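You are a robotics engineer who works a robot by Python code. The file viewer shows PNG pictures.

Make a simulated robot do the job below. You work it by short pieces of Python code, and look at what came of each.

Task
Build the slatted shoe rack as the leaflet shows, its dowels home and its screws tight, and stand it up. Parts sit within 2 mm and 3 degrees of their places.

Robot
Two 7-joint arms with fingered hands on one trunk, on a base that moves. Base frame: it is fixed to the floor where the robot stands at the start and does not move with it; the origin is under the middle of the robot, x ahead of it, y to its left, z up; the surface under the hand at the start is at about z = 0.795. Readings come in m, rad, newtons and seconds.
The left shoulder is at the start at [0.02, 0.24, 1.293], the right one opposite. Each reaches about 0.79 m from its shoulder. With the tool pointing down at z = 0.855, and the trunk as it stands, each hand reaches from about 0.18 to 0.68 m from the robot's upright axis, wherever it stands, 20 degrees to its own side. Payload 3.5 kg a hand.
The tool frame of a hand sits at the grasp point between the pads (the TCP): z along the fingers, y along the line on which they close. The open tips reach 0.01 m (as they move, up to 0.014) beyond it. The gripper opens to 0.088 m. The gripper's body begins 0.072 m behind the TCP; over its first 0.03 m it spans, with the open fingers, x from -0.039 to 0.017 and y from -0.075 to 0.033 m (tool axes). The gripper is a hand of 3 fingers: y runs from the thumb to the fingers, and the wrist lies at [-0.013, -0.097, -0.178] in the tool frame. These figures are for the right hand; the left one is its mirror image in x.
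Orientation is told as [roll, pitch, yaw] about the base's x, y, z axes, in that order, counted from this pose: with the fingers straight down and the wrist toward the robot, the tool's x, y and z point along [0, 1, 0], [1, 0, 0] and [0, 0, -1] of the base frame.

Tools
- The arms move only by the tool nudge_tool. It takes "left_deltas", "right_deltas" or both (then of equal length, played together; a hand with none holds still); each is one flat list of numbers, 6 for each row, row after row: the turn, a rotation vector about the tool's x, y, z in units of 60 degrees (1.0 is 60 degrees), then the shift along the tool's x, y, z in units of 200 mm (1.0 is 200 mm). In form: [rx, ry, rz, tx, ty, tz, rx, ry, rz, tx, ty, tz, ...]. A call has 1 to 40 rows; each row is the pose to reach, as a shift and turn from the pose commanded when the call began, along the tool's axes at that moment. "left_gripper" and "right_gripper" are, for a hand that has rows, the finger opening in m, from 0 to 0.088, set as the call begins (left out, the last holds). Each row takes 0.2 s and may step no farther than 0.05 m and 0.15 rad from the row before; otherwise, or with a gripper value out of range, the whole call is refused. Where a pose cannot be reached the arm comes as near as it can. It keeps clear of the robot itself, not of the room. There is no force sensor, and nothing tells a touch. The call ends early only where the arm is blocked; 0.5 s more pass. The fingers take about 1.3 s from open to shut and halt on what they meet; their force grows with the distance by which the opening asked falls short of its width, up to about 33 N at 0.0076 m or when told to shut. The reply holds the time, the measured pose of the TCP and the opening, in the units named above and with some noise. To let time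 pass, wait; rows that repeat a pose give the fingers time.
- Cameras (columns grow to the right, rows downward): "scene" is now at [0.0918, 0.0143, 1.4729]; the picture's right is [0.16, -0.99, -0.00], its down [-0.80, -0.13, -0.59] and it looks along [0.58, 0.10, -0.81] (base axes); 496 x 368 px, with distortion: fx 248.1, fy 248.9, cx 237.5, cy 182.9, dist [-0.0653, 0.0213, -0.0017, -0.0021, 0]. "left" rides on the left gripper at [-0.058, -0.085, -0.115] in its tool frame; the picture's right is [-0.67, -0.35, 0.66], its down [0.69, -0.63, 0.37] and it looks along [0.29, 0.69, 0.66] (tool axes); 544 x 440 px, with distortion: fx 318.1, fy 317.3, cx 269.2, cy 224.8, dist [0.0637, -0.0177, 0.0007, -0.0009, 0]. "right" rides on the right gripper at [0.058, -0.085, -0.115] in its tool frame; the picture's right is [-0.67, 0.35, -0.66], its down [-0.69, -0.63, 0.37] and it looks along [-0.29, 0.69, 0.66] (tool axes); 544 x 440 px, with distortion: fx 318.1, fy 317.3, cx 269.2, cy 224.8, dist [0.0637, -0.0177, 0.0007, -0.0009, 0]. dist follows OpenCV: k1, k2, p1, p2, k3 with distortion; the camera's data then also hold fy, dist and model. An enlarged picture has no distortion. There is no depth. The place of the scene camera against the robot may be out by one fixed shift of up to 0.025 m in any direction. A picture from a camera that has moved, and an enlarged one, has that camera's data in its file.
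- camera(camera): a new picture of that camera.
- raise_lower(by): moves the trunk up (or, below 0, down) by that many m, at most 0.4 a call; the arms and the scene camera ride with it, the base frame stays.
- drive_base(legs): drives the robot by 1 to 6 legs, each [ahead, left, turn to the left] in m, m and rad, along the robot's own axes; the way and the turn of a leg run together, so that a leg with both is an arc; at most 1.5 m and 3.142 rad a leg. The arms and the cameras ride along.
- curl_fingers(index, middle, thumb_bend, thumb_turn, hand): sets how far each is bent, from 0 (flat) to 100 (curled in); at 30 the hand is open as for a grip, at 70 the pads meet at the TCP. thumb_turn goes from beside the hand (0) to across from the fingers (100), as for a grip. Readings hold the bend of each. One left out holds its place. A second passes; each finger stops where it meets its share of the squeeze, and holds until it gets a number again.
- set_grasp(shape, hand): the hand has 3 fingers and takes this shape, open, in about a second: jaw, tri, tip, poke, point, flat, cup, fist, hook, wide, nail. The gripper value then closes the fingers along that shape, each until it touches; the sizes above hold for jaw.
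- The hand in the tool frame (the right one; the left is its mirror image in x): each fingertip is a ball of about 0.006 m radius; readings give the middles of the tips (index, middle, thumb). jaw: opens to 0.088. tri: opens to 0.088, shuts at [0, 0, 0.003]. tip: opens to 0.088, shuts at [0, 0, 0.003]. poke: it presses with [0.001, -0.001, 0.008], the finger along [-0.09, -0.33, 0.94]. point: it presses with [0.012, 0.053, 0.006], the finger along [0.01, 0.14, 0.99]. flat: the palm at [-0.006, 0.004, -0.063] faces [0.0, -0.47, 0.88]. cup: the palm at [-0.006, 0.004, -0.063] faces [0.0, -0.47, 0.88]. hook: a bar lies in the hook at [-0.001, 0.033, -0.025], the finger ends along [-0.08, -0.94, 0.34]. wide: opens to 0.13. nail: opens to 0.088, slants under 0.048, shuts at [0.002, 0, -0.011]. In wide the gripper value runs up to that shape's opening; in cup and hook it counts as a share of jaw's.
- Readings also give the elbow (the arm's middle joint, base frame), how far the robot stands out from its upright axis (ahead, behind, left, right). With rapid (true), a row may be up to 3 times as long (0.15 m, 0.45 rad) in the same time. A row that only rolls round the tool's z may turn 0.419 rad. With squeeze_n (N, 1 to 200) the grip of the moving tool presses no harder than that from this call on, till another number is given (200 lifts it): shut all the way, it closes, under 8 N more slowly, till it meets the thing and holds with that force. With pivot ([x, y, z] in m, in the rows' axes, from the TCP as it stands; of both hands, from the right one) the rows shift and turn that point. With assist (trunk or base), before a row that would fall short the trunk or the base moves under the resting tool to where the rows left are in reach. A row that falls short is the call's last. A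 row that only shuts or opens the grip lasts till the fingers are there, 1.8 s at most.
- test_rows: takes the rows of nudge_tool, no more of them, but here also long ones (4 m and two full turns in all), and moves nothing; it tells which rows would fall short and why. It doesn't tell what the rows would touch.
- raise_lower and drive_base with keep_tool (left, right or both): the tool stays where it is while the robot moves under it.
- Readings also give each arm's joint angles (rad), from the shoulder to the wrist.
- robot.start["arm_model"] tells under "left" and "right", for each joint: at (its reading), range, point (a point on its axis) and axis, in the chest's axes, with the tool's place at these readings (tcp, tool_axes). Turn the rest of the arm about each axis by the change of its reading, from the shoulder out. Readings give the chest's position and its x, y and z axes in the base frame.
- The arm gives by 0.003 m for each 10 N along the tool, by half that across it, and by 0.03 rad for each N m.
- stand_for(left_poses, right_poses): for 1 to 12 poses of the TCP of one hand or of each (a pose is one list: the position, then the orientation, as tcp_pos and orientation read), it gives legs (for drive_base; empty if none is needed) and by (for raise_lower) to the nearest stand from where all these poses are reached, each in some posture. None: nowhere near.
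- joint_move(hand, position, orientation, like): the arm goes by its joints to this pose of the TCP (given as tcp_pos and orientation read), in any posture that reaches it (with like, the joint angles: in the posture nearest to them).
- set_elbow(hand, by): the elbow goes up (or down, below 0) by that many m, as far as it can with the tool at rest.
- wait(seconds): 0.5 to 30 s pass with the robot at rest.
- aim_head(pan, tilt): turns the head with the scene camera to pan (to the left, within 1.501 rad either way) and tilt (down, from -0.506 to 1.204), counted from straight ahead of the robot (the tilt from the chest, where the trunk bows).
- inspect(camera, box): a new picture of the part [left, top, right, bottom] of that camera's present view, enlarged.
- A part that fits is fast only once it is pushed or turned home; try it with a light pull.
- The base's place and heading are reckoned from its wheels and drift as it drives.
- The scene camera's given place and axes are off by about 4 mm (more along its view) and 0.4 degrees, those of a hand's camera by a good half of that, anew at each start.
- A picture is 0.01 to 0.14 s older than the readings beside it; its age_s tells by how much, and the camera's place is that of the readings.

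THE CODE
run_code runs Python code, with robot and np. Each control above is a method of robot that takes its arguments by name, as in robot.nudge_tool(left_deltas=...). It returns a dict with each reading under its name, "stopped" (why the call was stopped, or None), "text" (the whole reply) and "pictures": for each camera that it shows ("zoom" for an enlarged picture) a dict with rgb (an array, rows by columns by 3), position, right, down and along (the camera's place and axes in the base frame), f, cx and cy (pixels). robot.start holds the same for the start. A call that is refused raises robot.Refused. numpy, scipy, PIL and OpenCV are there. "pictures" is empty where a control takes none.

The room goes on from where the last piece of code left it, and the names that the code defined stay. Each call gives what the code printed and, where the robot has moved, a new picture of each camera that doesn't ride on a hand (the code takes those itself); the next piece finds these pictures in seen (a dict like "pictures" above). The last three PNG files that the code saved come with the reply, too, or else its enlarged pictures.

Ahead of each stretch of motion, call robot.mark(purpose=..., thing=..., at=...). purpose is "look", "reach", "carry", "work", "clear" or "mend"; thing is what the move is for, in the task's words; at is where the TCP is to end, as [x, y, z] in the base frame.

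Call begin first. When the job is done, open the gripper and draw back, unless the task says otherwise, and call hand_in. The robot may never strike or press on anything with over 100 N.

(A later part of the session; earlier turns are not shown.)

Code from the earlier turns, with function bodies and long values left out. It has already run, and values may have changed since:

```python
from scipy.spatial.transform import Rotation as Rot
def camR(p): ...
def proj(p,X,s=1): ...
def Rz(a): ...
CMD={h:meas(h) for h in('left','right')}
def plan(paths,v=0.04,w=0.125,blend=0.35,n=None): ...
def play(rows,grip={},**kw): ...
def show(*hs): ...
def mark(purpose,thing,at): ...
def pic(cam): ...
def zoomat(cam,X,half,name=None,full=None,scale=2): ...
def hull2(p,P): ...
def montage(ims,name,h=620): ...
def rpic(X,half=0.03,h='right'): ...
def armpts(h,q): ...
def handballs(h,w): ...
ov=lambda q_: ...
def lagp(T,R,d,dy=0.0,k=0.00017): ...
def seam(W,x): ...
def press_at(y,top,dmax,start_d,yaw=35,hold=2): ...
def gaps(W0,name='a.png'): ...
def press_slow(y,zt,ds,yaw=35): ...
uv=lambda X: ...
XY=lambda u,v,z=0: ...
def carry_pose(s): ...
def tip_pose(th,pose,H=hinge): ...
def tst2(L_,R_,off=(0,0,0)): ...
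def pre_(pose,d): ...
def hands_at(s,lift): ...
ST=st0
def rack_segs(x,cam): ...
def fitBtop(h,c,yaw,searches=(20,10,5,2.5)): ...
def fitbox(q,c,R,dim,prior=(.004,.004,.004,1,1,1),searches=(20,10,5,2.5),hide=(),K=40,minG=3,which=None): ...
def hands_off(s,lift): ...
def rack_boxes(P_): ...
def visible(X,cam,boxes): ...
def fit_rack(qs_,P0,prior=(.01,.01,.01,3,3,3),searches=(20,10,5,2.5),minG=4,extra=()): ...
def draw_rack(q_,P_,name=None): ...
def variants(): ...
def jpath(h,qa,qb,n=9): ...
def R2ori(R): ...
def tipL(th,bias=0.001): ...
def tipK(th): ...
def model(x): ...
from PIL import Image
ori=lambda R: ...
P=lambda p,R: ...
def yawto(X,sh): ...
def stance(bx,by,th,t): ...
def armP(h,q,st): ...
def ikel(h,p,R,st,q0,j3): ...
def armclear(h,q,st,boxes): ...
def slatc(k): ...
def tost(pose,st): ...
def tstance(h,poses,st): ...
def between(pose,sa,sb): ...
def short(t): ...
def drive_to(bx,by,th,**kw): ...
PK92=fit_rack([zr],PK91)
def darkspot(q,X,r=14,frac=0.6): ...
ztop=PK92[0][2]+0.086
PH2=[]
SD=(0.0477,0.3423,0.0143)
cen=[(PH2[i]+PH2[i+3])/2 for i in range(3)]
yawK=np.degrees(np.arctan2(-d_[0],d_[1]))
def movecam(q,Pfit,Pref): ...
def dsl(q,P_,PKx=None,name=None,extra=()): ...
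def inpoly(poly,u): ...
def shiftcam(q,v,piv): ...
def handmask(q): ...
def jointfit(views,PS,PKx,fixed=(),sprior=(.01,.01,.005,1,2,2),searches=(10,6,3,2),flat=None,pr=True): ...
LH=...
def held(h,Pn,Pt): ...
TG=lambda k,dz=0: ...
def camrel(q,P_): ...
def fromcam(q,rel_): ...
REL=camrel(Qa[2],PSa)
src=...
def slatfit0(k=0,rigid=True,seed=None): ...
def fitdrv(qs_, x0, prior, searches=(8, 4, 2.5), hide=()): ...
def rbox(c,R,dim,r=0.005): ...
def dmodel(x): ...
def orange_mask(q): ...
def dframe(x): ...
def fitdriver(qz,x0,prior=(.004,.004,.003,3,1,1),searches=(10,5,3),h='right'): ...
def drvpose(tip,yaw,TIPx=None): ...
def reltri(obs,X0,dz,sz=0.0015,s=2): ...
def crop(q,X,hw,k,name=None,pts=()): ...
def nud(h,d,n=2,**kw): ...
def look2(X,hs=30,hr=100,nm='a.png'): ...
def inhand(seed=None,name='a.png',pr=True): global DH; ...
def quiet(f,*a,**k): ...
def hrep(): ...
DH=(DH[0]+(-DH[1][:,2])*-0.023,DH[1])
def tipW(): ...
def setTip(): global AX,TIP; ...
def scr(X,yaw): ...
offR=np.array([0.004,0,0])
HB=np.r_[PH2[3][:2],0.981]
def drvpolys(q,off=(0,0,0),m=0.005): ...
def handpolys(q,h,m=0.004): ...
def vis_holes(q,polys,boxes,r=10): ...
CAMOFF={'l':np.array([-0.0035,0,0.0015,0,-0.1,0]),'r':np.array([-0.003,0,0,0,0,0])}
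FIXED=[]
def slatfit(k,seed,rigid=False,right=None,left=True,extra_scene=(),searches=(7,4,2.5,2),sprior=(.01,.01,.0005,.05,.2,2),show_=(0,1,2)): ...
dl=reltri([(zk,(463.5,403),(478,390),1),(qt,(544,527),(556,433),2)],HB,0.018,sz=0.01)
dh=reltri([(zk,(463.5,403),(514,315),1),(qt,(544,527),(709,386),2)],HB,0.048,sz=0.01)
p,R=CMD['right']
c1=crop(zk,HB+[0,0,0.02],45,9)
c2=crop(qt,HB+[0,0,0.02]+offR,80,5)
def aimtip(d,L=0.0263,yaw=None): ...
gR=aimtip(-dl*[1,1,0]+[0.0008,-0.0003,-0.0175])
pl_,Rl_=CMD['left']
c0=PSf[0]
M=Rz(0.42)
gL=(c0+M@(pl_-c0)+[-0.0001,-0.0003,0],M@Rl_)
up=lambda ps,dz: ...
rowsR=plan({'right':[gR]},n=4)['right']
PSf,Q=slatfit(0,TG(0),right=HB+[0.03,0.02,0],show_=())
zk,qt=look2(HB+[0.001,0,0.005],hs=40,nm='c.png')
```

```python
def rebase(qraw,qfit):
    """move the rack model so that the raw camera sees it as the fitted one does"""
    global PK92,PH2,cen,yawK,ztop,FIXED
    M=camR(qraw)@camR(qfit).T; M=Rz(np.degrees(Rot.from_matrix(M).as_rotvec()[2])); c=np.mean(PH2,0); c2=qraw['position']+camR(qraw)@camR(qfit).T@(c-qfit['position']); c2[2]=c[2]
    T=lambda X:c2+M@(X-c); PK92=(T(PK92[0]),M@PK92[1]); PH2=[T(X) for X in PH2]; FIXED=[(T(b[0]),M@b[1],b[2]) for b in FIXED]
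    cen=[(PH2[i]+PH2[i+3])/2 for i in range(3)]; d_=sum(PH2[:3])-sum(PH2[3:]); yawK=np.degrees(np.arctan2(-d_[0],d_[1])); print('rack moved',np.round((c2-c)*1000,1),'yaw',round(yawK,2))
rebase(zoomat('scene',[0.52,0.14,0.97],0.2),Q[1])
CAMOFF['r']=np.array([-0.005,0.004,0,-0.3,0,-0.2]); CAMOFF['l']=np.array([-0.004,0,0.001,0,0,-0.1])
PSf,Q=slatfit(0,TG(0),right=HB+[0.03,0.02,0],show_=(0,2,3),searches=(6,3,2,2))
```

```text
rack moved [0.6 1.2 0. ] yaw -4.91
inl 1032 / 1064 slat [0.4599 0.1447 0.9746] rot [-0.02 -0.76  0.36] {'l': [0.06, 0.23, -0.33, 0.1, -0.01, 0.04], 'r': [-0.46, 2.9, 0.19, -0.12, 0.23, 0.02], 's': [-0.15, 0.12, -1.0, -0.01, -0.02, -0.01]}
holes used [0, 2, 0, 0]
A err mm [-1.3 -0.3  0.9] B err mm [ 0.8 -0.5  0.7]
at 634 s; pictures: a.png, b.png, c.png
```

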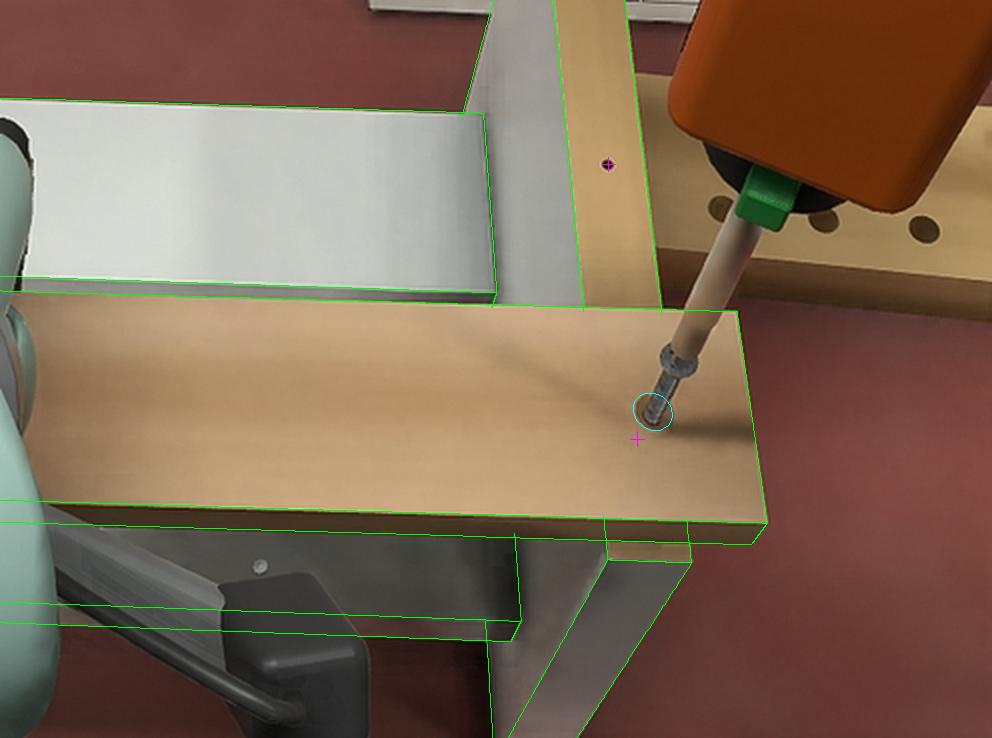

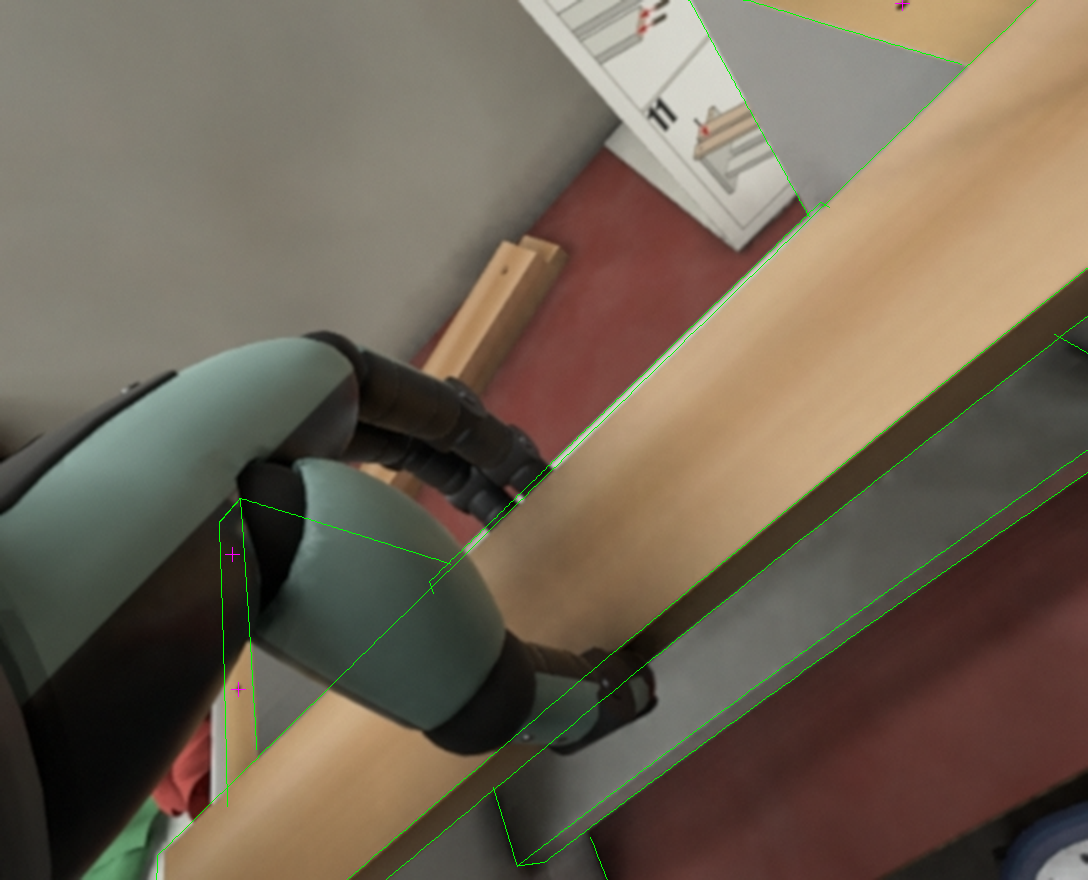

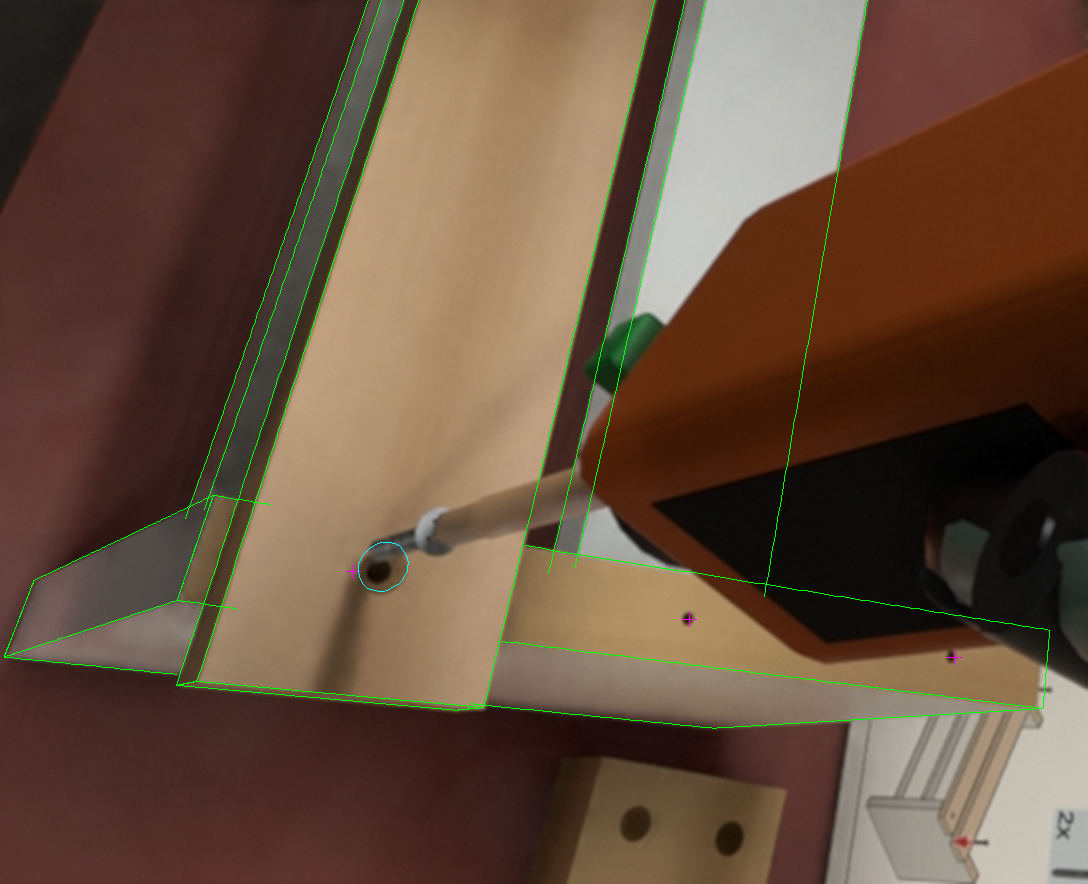

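```python
dl=reltri([(zk,(419,454),(406,477),5),(qt,(562,562),(546,461),4)],HB,0.005,sz=0.003,s=1)
gR=aimtip(-dl*[1,1,0]+[-0.0008,0.0005,-0.003])
pl_,Rl_=CMD['left']; c0=PSf[0]; M=Rz(-0.36); gL=(c0+M@(pl_-c0)+[0.00025,0.0004,0],M@Rl_)
play({'right':plan({'right':[gR]},n=3)['right'],'left':[up(gL,0.0015),up(gL,0.001),gL]}); show('left','right')
PSf,Q=slatfit(0,TG(0),right=HB+[0.03,0.02,0],show_=(),searches=(6,3,2,2))
quiet(inhand); hrep(); zk,qt=look2(HB+[0.003,-0.002,0.005],hs=40,nm='c.png')
```

```text
delta mm [-3.46  2.57  7.24] res [-0.2 -0.2 -0.2  0.1  0.7]
left pos [0.4657 0.1434 0.9763] err mm [ 1.4 -0.2  1.6] rot err deg [ 0.08 -0.17  0.34] w 0.0429 t 634.7
right pos [ 0.4527 -0.0042  1.1908] err mm [-0.9  1.6 -0.3] rot err deg [ 0.03  0.16 -0.07] w 0.0362 t 634.7
inl 933 / 974 slat [0.4601 0.1456 0.9756] rot [-0.59 -0.84  0.21] {'l': [0.27, 0.06, -0.37, 0.11, 0.02, 0.07], 'r': [4.0, 4.96, -16.25, -0.19, -0.08, 0.02], 's': [-0.03, 0.16, -0.83, -0.0, -0.0, -0.01]}
holes used [0, 2, 0, 0]
A err mm [-0.7  0.4  0.5] B err mm [0.5 0.3 3.2]
634.7 top [ -5.1  -1.3 -40. ] axis deg [2.47 0.01] yaw -0.87 tip [  4.6  -1.2 183.3]
split 880
at 635 s; pictures: scene, a.png, c.png
```

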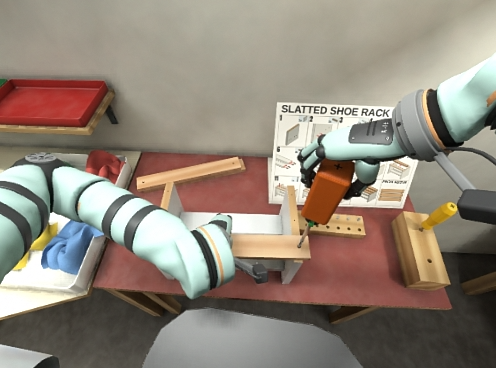

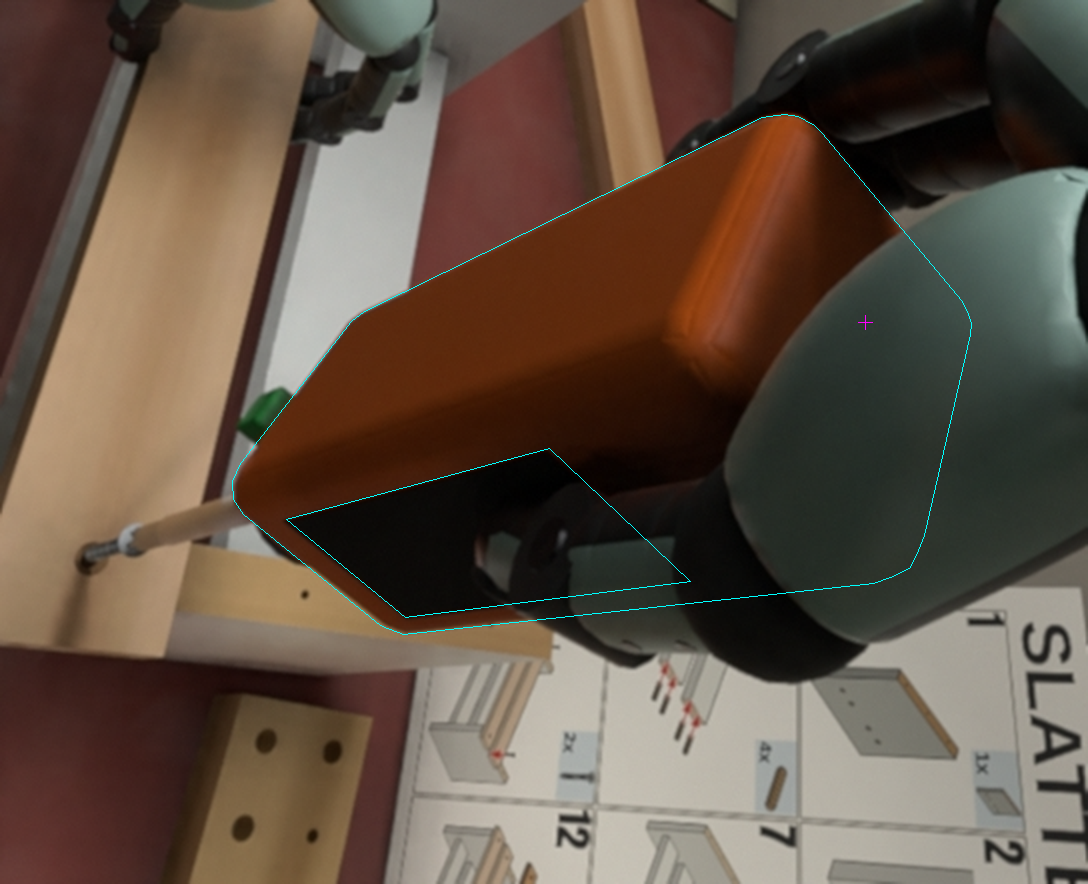

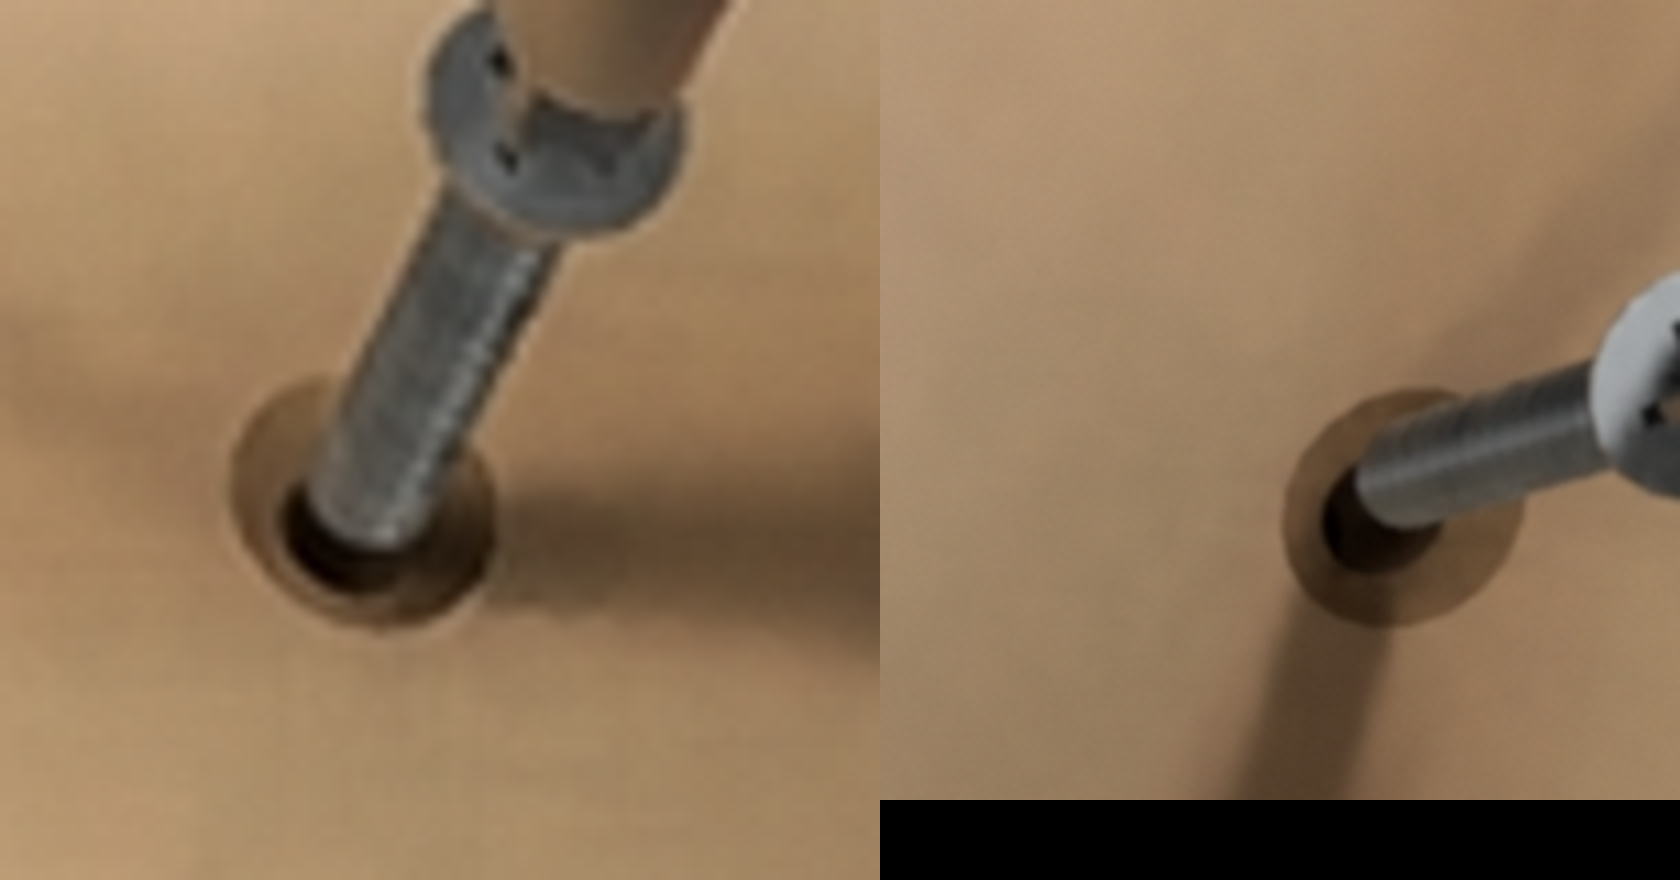

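```python
src2=src.replace("            return np.concatenate(R_+[np.tile(0.7*y,2)])","            r_=np.concatenate(R_); fs=max(0.6,se/4); return np.r_[np.sign(r_)*fs*np.sqrt(np.log1p((r_/fs)**2)),2.0*y]").replace("s=least_squares(f,y,loss='cauchy',f_scale=max(0.6,se/4))","s=least_squares(f,y)")
exec(src2)
CAMOFF['r']=np.array([-0.0055,0.007,0,-0.4,0.2,-0.2])
PSf,Q=slatfit(0,TG(0),right=HB+[0.03,0.02,0],show_=(0,3),searches=(10,6,3,2))
PSf2,Q2=slatfit(0,TG(0),right=None,show_=(),searches=(6,3,2))
dl=reltri([(zk,(362,503),(373,488),5),(qt,(523,508),(533,476),4)],HB,0.004,sz=0.002,s=1)
```

```text
inl 1044 / 1047 slat [0.4607 0.1448 0.9741] rot [-0.01 -0.11  0.33] {'l': [0.37, 0.1, -0.44, 0.12, 0.04, 0.03], 'r': [0.04, -0.34, -0.28, 0.14, -0.02, -0.04], 's': [-0.03, 0.12, -0.39, 0.01, 0.02, -0.0]}
holes used [0, 2, 0, 0]
A err mm [-0.5 -0.3  0.3] B err mm [ 1.4 -0.5  0.3]
inl 808 / 810 slat [0.4607 0.1447 0.974 ] rot [-0.   -0.08  0.36] {'l': [0.36, 0.15, -0.41, 0.11, 0.04, 0.04], 's': [-0.01, 0.1, -0.38, 0.01, 0.02, -0.0]}
holes used [0, 2, 0]
A err mm [-0.5 -0.3  0.3] B err mm [ 1.5 -0.6  0.2]
delta mm [-1.07  0.65  3.97] res [ 0.   0.1  0.1 -0.  -0. ]
at 635 s; pictures: a.png, b.png
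```

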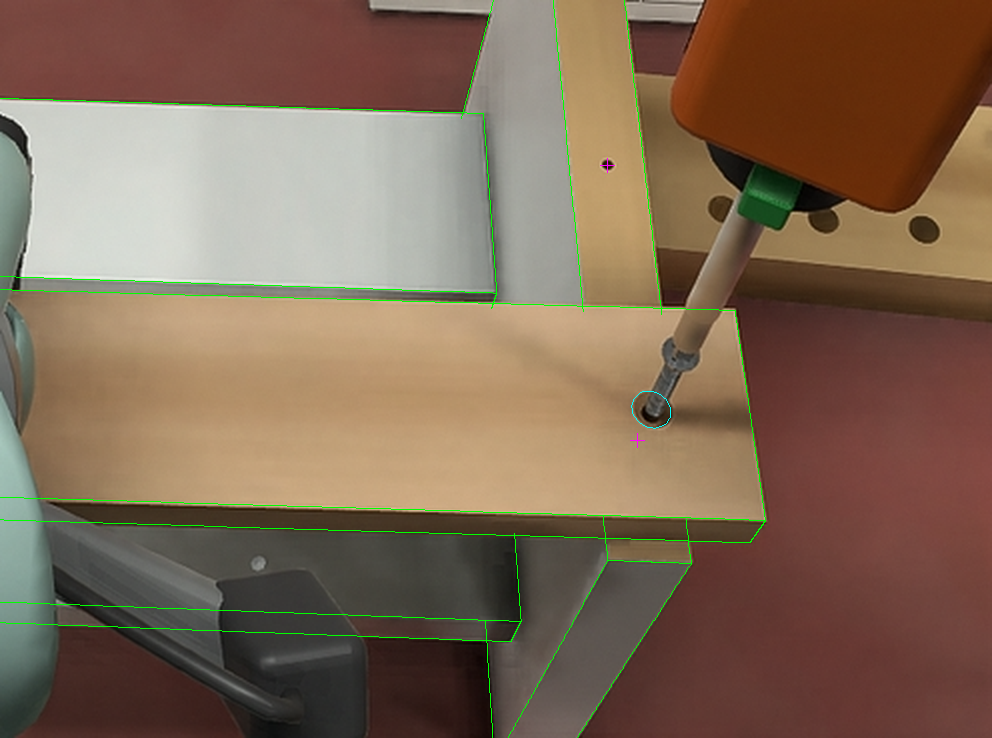

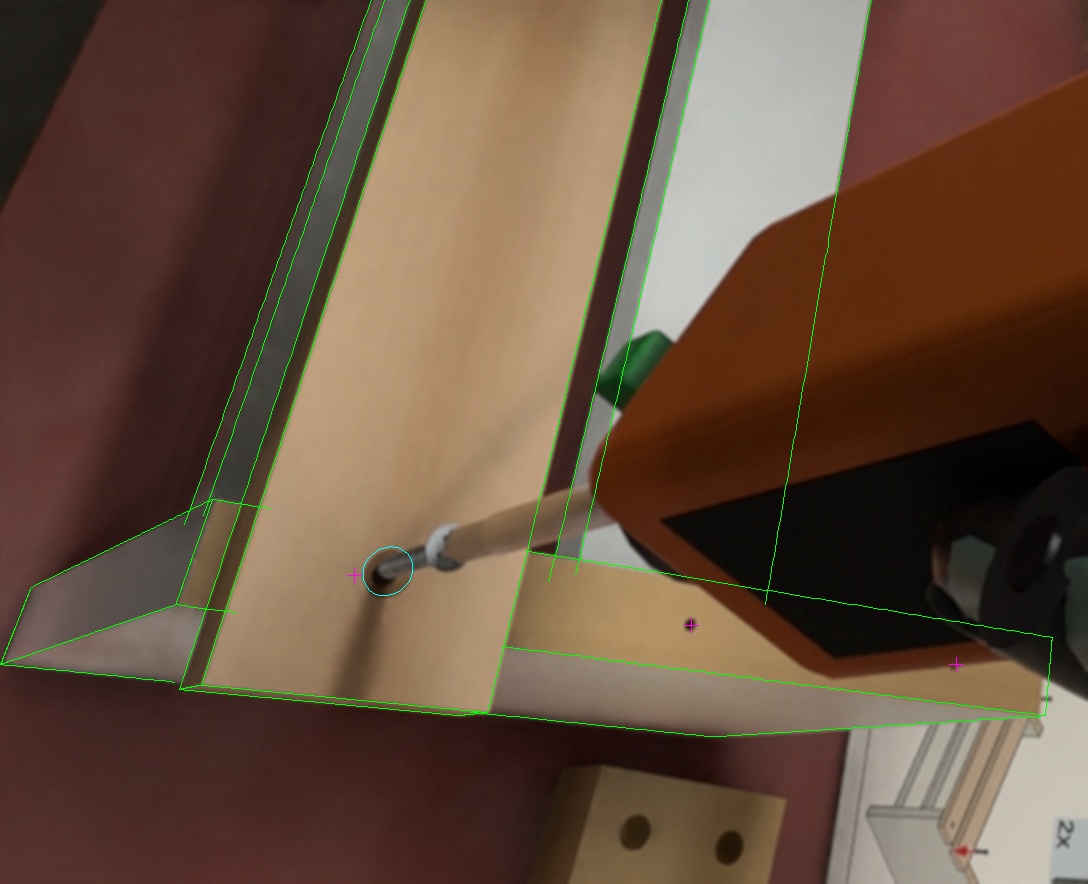

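```python
pl_,Rl_=CMD['left']; c0=PSf[0]; M=Rz(-0.2); gL=(c0+M@(pl_-c0)+[-0.0005,0.0003,0],M@Rl_)
p,R=CMD['right']
play({'right':[(p-[0,0,z],R) for z in (0.001,0.003,0.004)],'left':[up(gL,0.0015),up(gL,0.001),gL]}); show('left','right')
PSf,Q=slatfit(0,TG(0),right=None,show_=(),searches=(6,3,2))
zk,qt=look2(HB+[0.003,-0.002,0.005],hs=40,nm='c.png')
```

```text
left pos [0.464  0.1441 0.9769] err mm [0.2 0.2 2.2] rot err deg [ 0.14 -0.18 -0.1 ] w 0.0429 t 636.0
right pos [ 0.4517 -0.0046  1.1865] err mm [-1.9  1.2 -0.6] rot err deg [ 0.03  0.16 -0.07] w 0.0362 t 636.0
inl 803 / 806 slat [0.4595 0.1452 0.9741] rot [-0.   -0.09 -0.06] {'l': [0.58, 1.06, -0.04, 0.23, 0.01, 0.03], 's': [0.0, 0.07, -0.38, 0.0, 0.01, 0.0]}
holes used [0, 2, 0]
A err mm [-0.6  0.1  0.3] B err mm [-0.8  0.1  0.3]
split 880
at 636 s; pictures: scene, c.png
```

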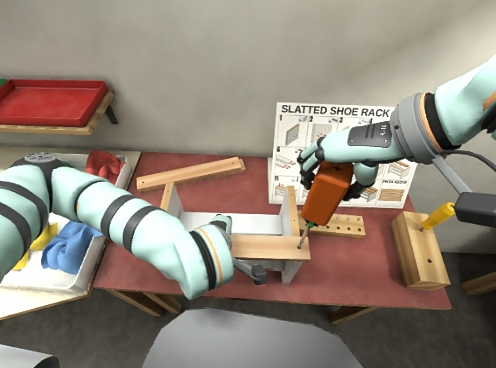

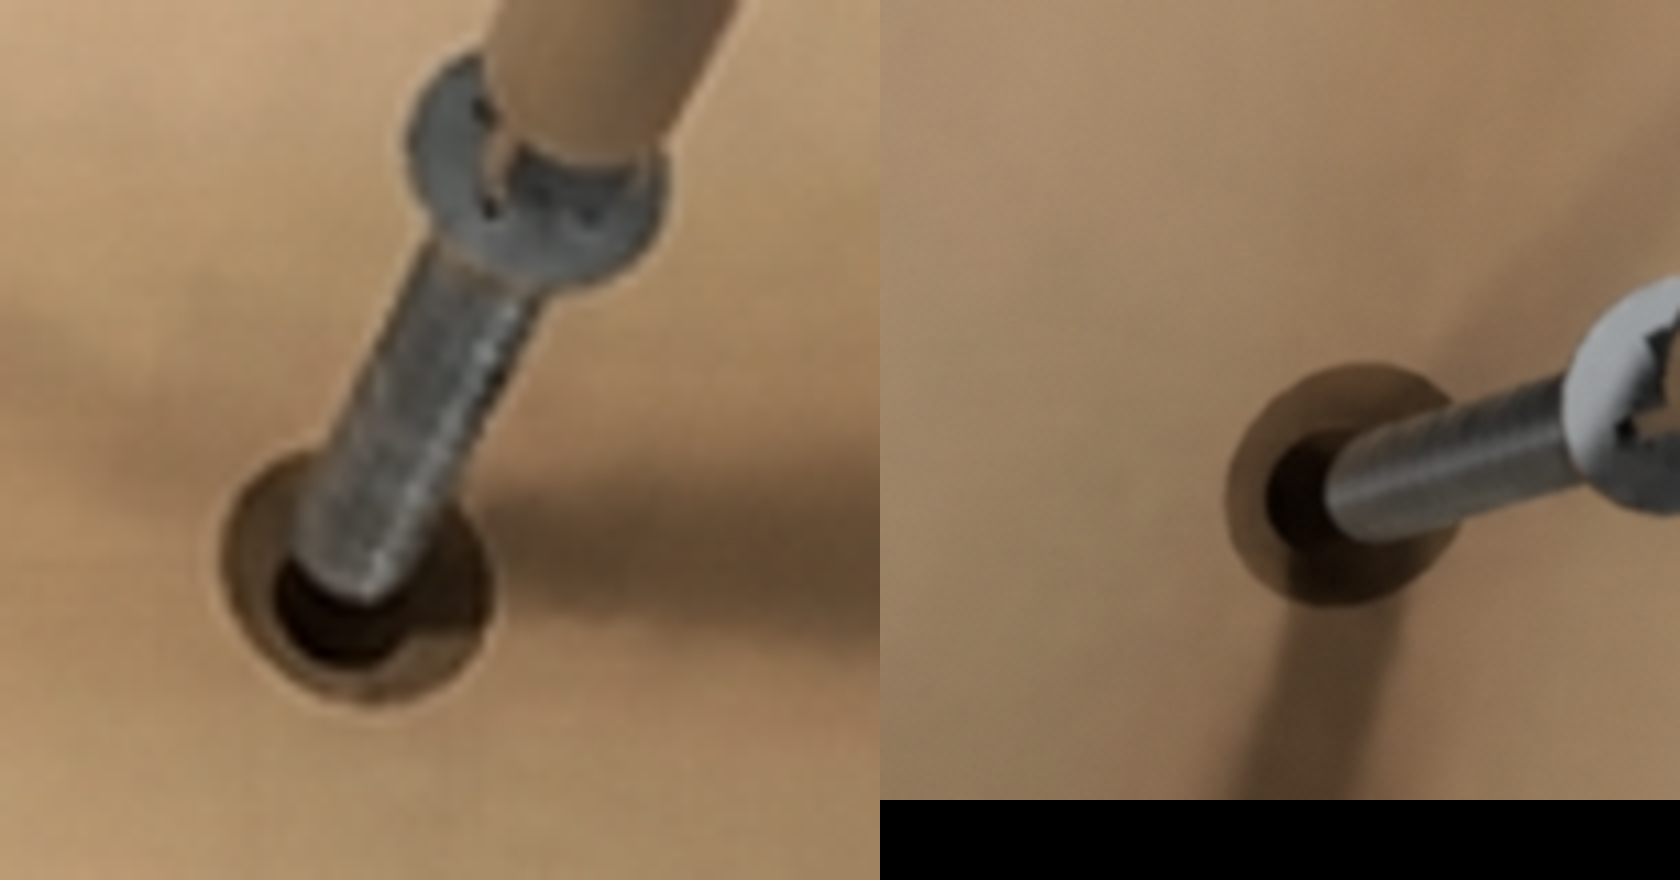

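```python
dl=reltri([(zk,(357,577),(357,541),5),(qt,(466,485),(503,487),4)],HB,0.0,sz=0.002,s=1)
mark('work','screw',CMD['right'][0]-[0,0,0.03])
p,R=CMD['right']; d0=-dl*[0.7,0.7,0]
play({'right':[(p+d0-[0,0,z],R) for z in (0.001,0.004,0.007,0.010,0.013)]}); show('right')
zk,qt=look2(HB+[0.003,-0.002,0.005],hs=40,nm='c.png'); quiet(inhand); hrep()
```

```text
delta mm [ 1.03 -0.06  0.56] res [-0.2 -0.5 -0.4  0.   0.3]
right pos [ 0.4521 -0.0026  1.1741] err mm [-0.8  3.2 -0. ] rot err deg [-0.11 -0.09 -0.07] w 0.0354 t 637.6
split 880
637.6 top [ -4.8  -0.6 -39.6] axis deg [ 2.33 -0.56] yaw -1.35 tip [  4.3  -2.8 183.7]
at 638 s; pictures: scene, c.png, a.png
```

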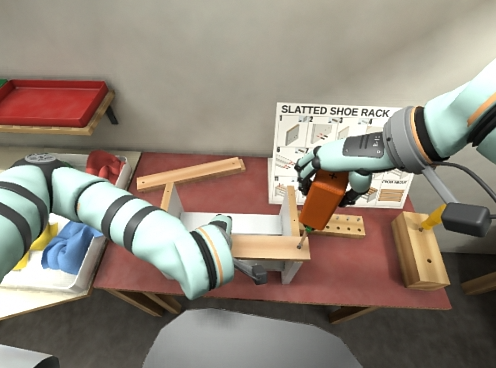

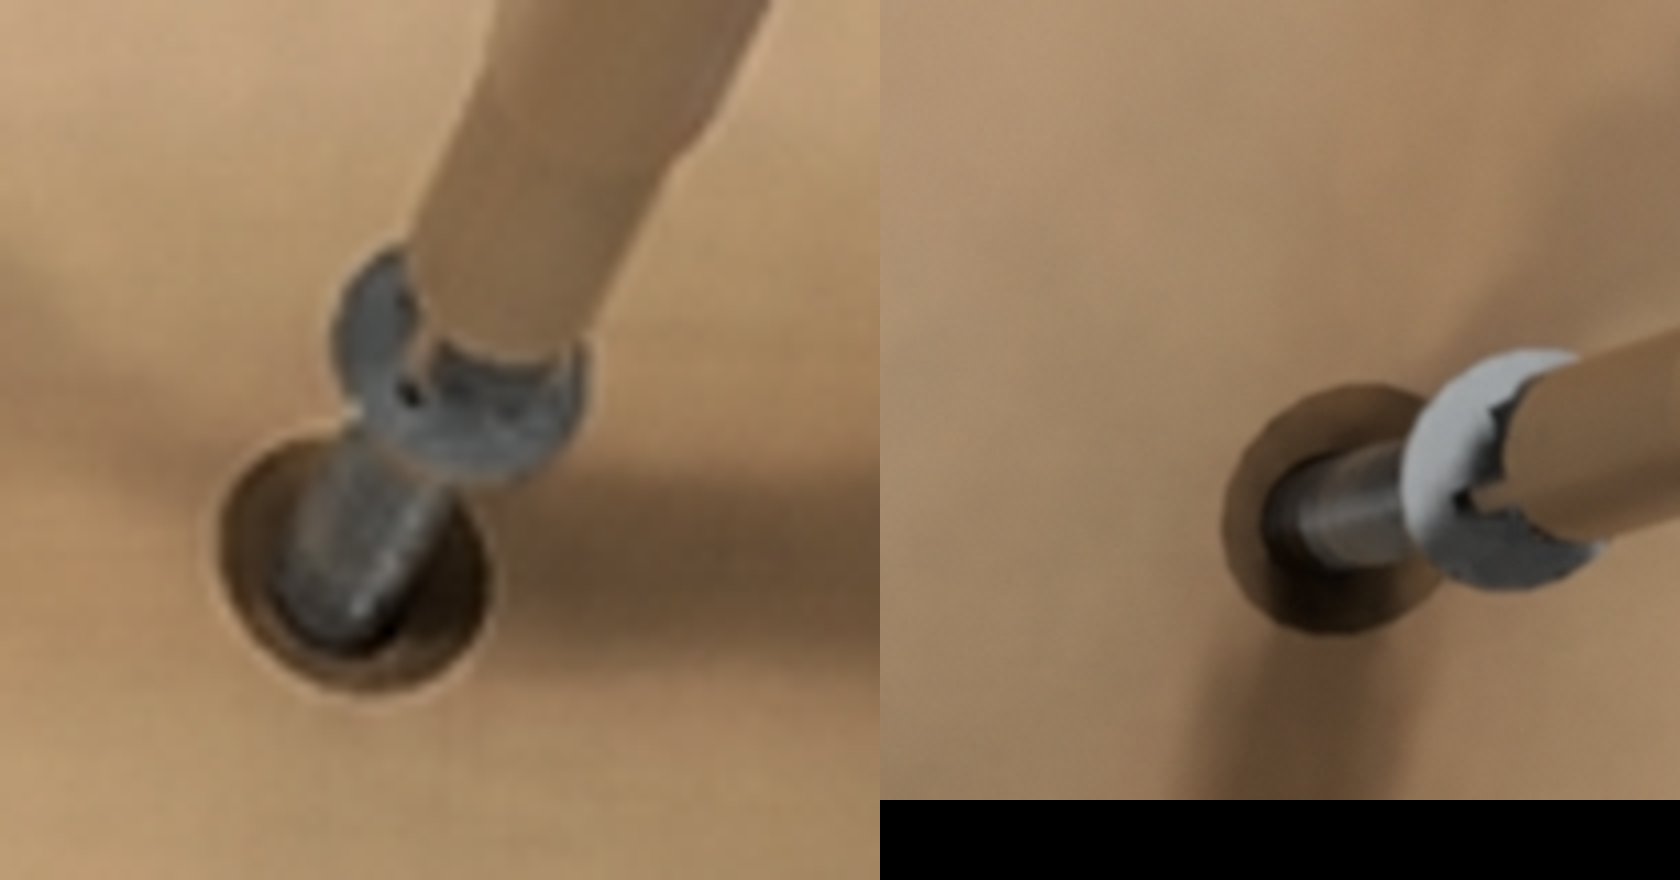

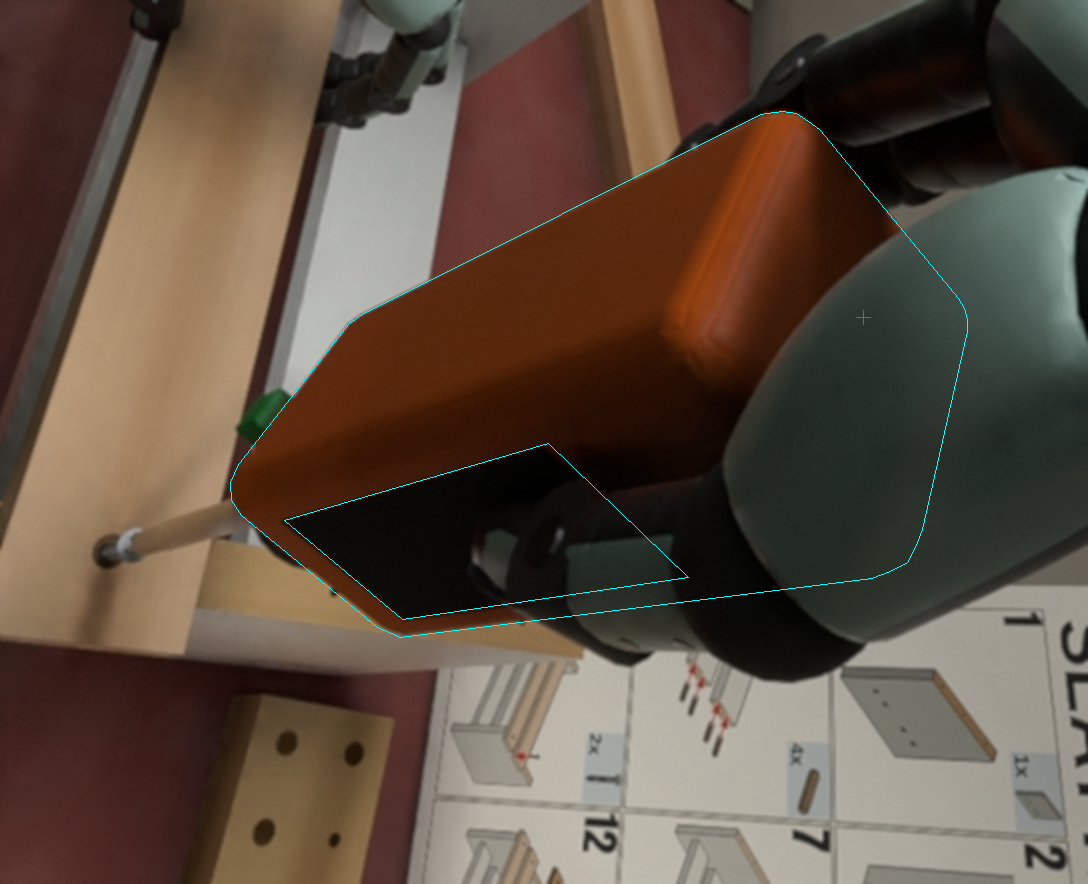

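```python
z_in=CMD['right'][0][2]
def push(total,step=0.0015,hold=0,**kw):
    p,R=CMD['right']; n=max(1,int(np.ceil(abs(total)/step))); return play({'right':[(p-[0,0,total*(i+1)/n],R) for i in range(n)]+[(p-[0,0,total],R)]*hold},**kw)
push(0.009,squeeze_n=26); show('right','left')
zk,qt=look2(HB+[0.003,-0.002,0.005],hs=40,nm='c.png'); zoomat('scene',HB+[0,0,0.08],0.09,'b.png'); quiet(inhand); hrep()
```

```text
right pos [ 0.4507 -0.0033  1.1716] err mm [-2.2  2.5  6.5] rot err deg [ 0.06 -0.12  0.1 ] w 0.0329 t 639.2
left pos [0.4635 0.1441 0.9768] err mm [-0.3  0.2  2.1] rot err deg [ 0.13 -0.29  0.02] w 0.0423 t 639.2
split 880
639.2 top [ -3.1  -1.3 -42.2] axis deg [ 0.94 -0.29] yaw -1.86 tip [  0.6  -2.4 181.3]
at 641 s; pictures: scene, c.png, b.png, a.png
```

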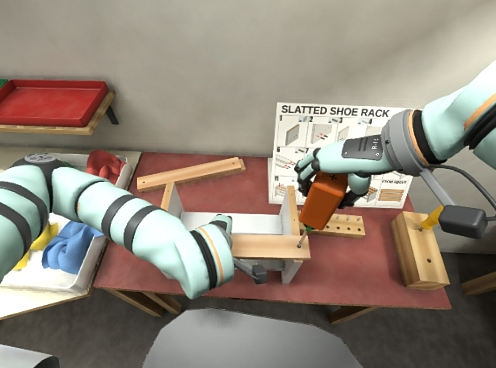

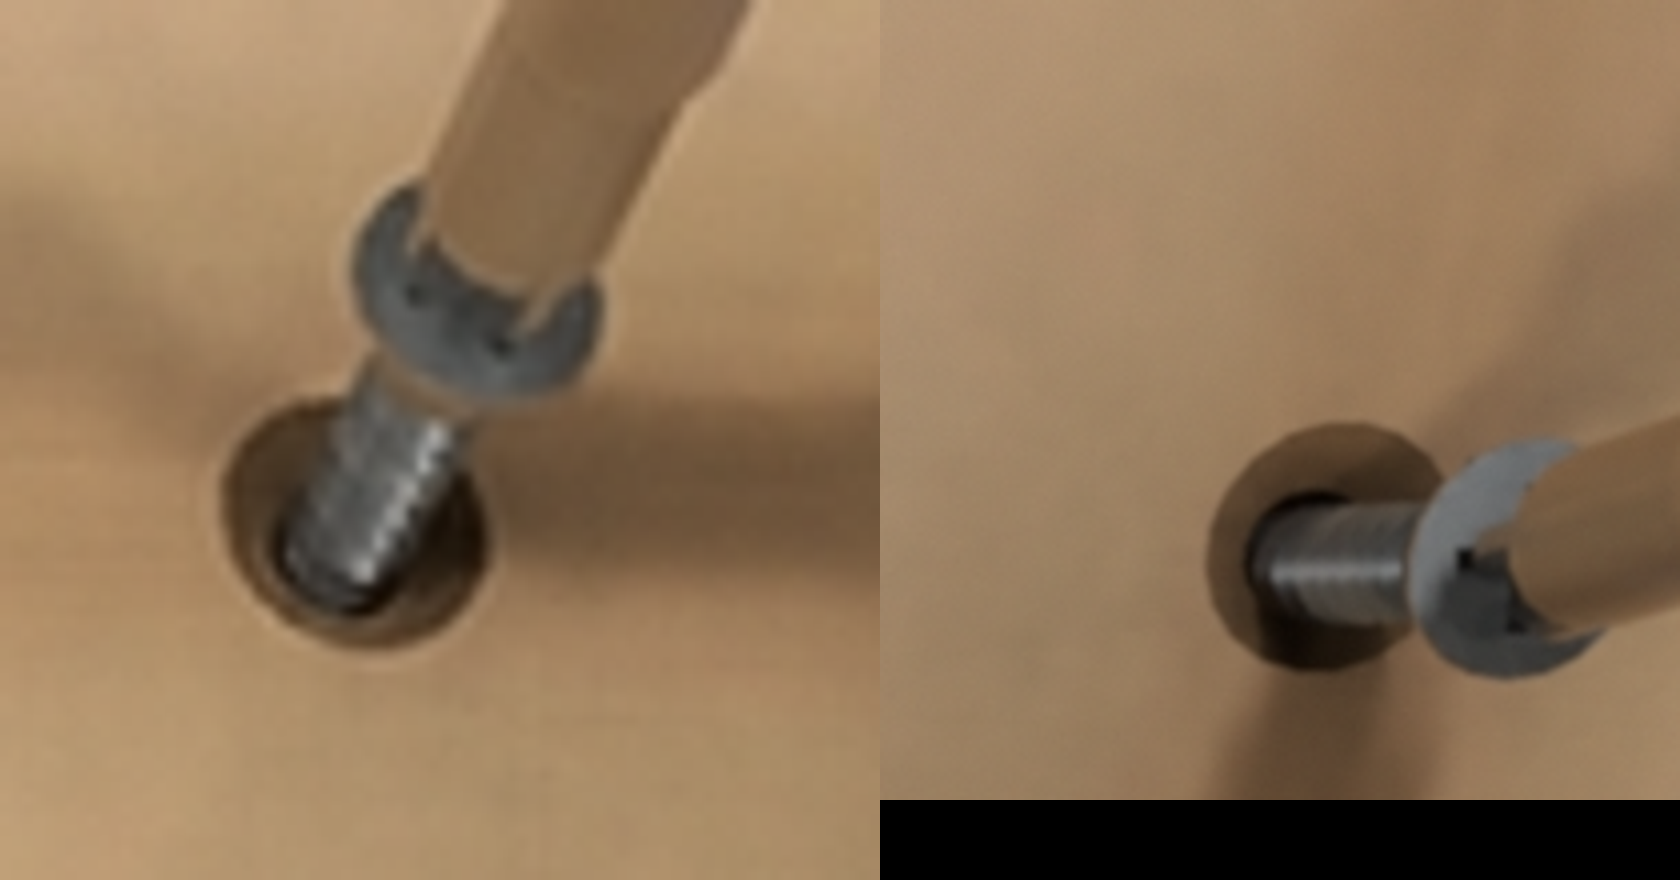

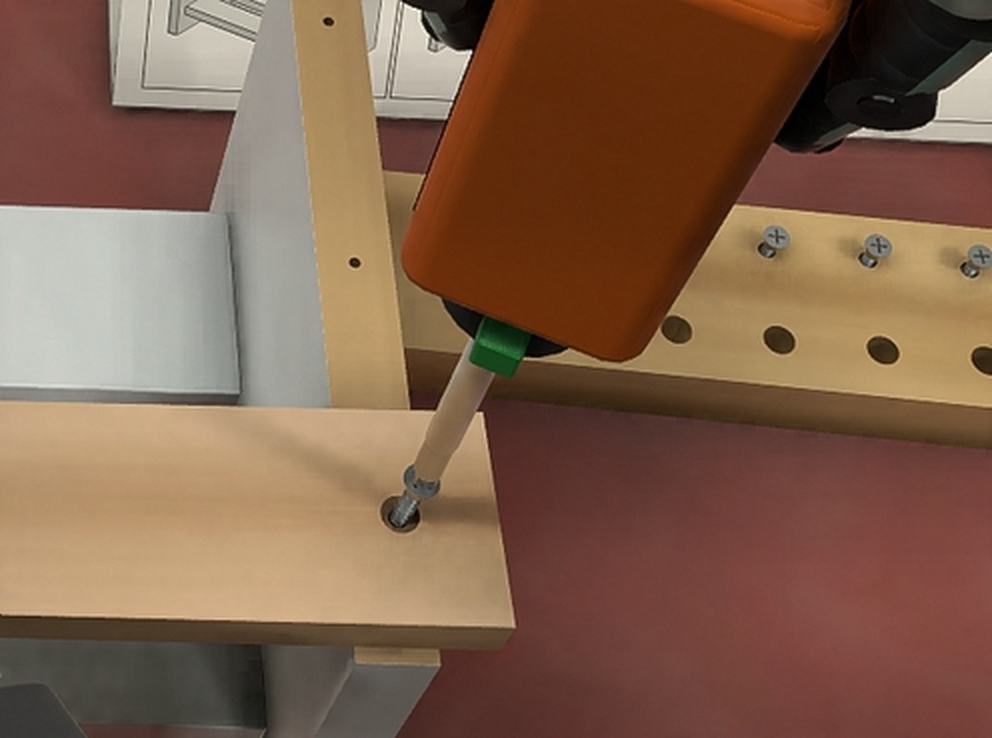

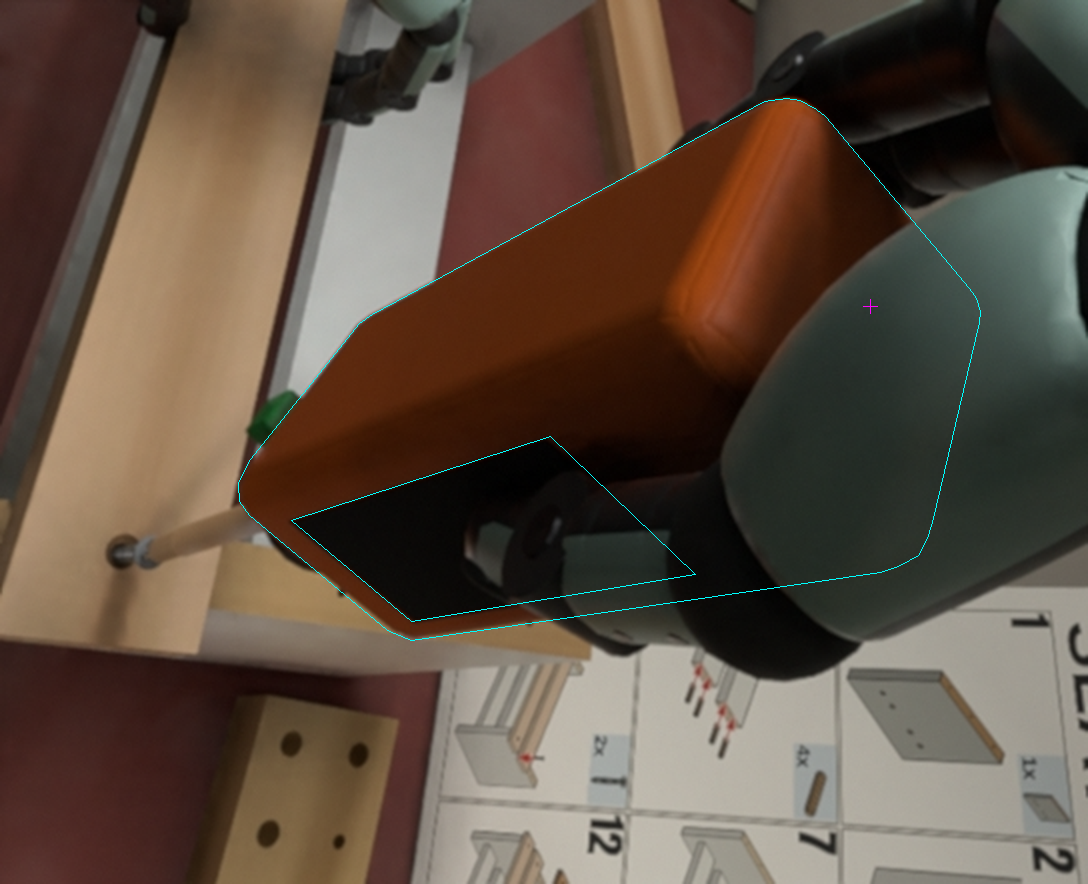

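```python
mark('mend','screw',CMD['right'][0]+[0,0,0.009])
push(-0.009,step=0.0045,hold=1); show('right','left')
PSf,Q=slatfit(0,TG(0),right=None,show_=(0,),searches=(8,4,2))
zk,qt=look2(HB+[0.003,-0.002,0.005],hs=40,nm='c.png'); quiet(inhand,name='b.png'); hrep()
```

```text
right pos [ 0.4518 -0.0049  1.1744] err mm [-1.1  0.9  0.3] rot err deg [-0.02  0.19  0.05] w 0.0329 t 642.0
left pos [0.4644 0.1438 0.9768] err mm [ 0.6 -0.1  2.1] rot err deg [ 0.13 -0.29  0.02] w 0.0423 t 642.0
inl 606 / 607 slat [0.4604 0.1451 0.9739] rot [-0.   -0.03  0.21] {'l': [0.56, 1.22, 0.1, 0.17, -0.08, 0.08], 's': [0.0, 0.09, -0.39, 0.0, 0.01, 0.0]}
holes used [0, 2, 0]
A err mm [-0.5 -0.   0.2] B err mm [ 0.7 -0.2  0.2]
split 880
642.0 top [ -3.9  -1.7 -41. ] axis deg [2.13 0.19] yaw -3.88 tip [  4.4  -1.  182.3]
at 642 s; pictures: scene, c.png, a.png
```

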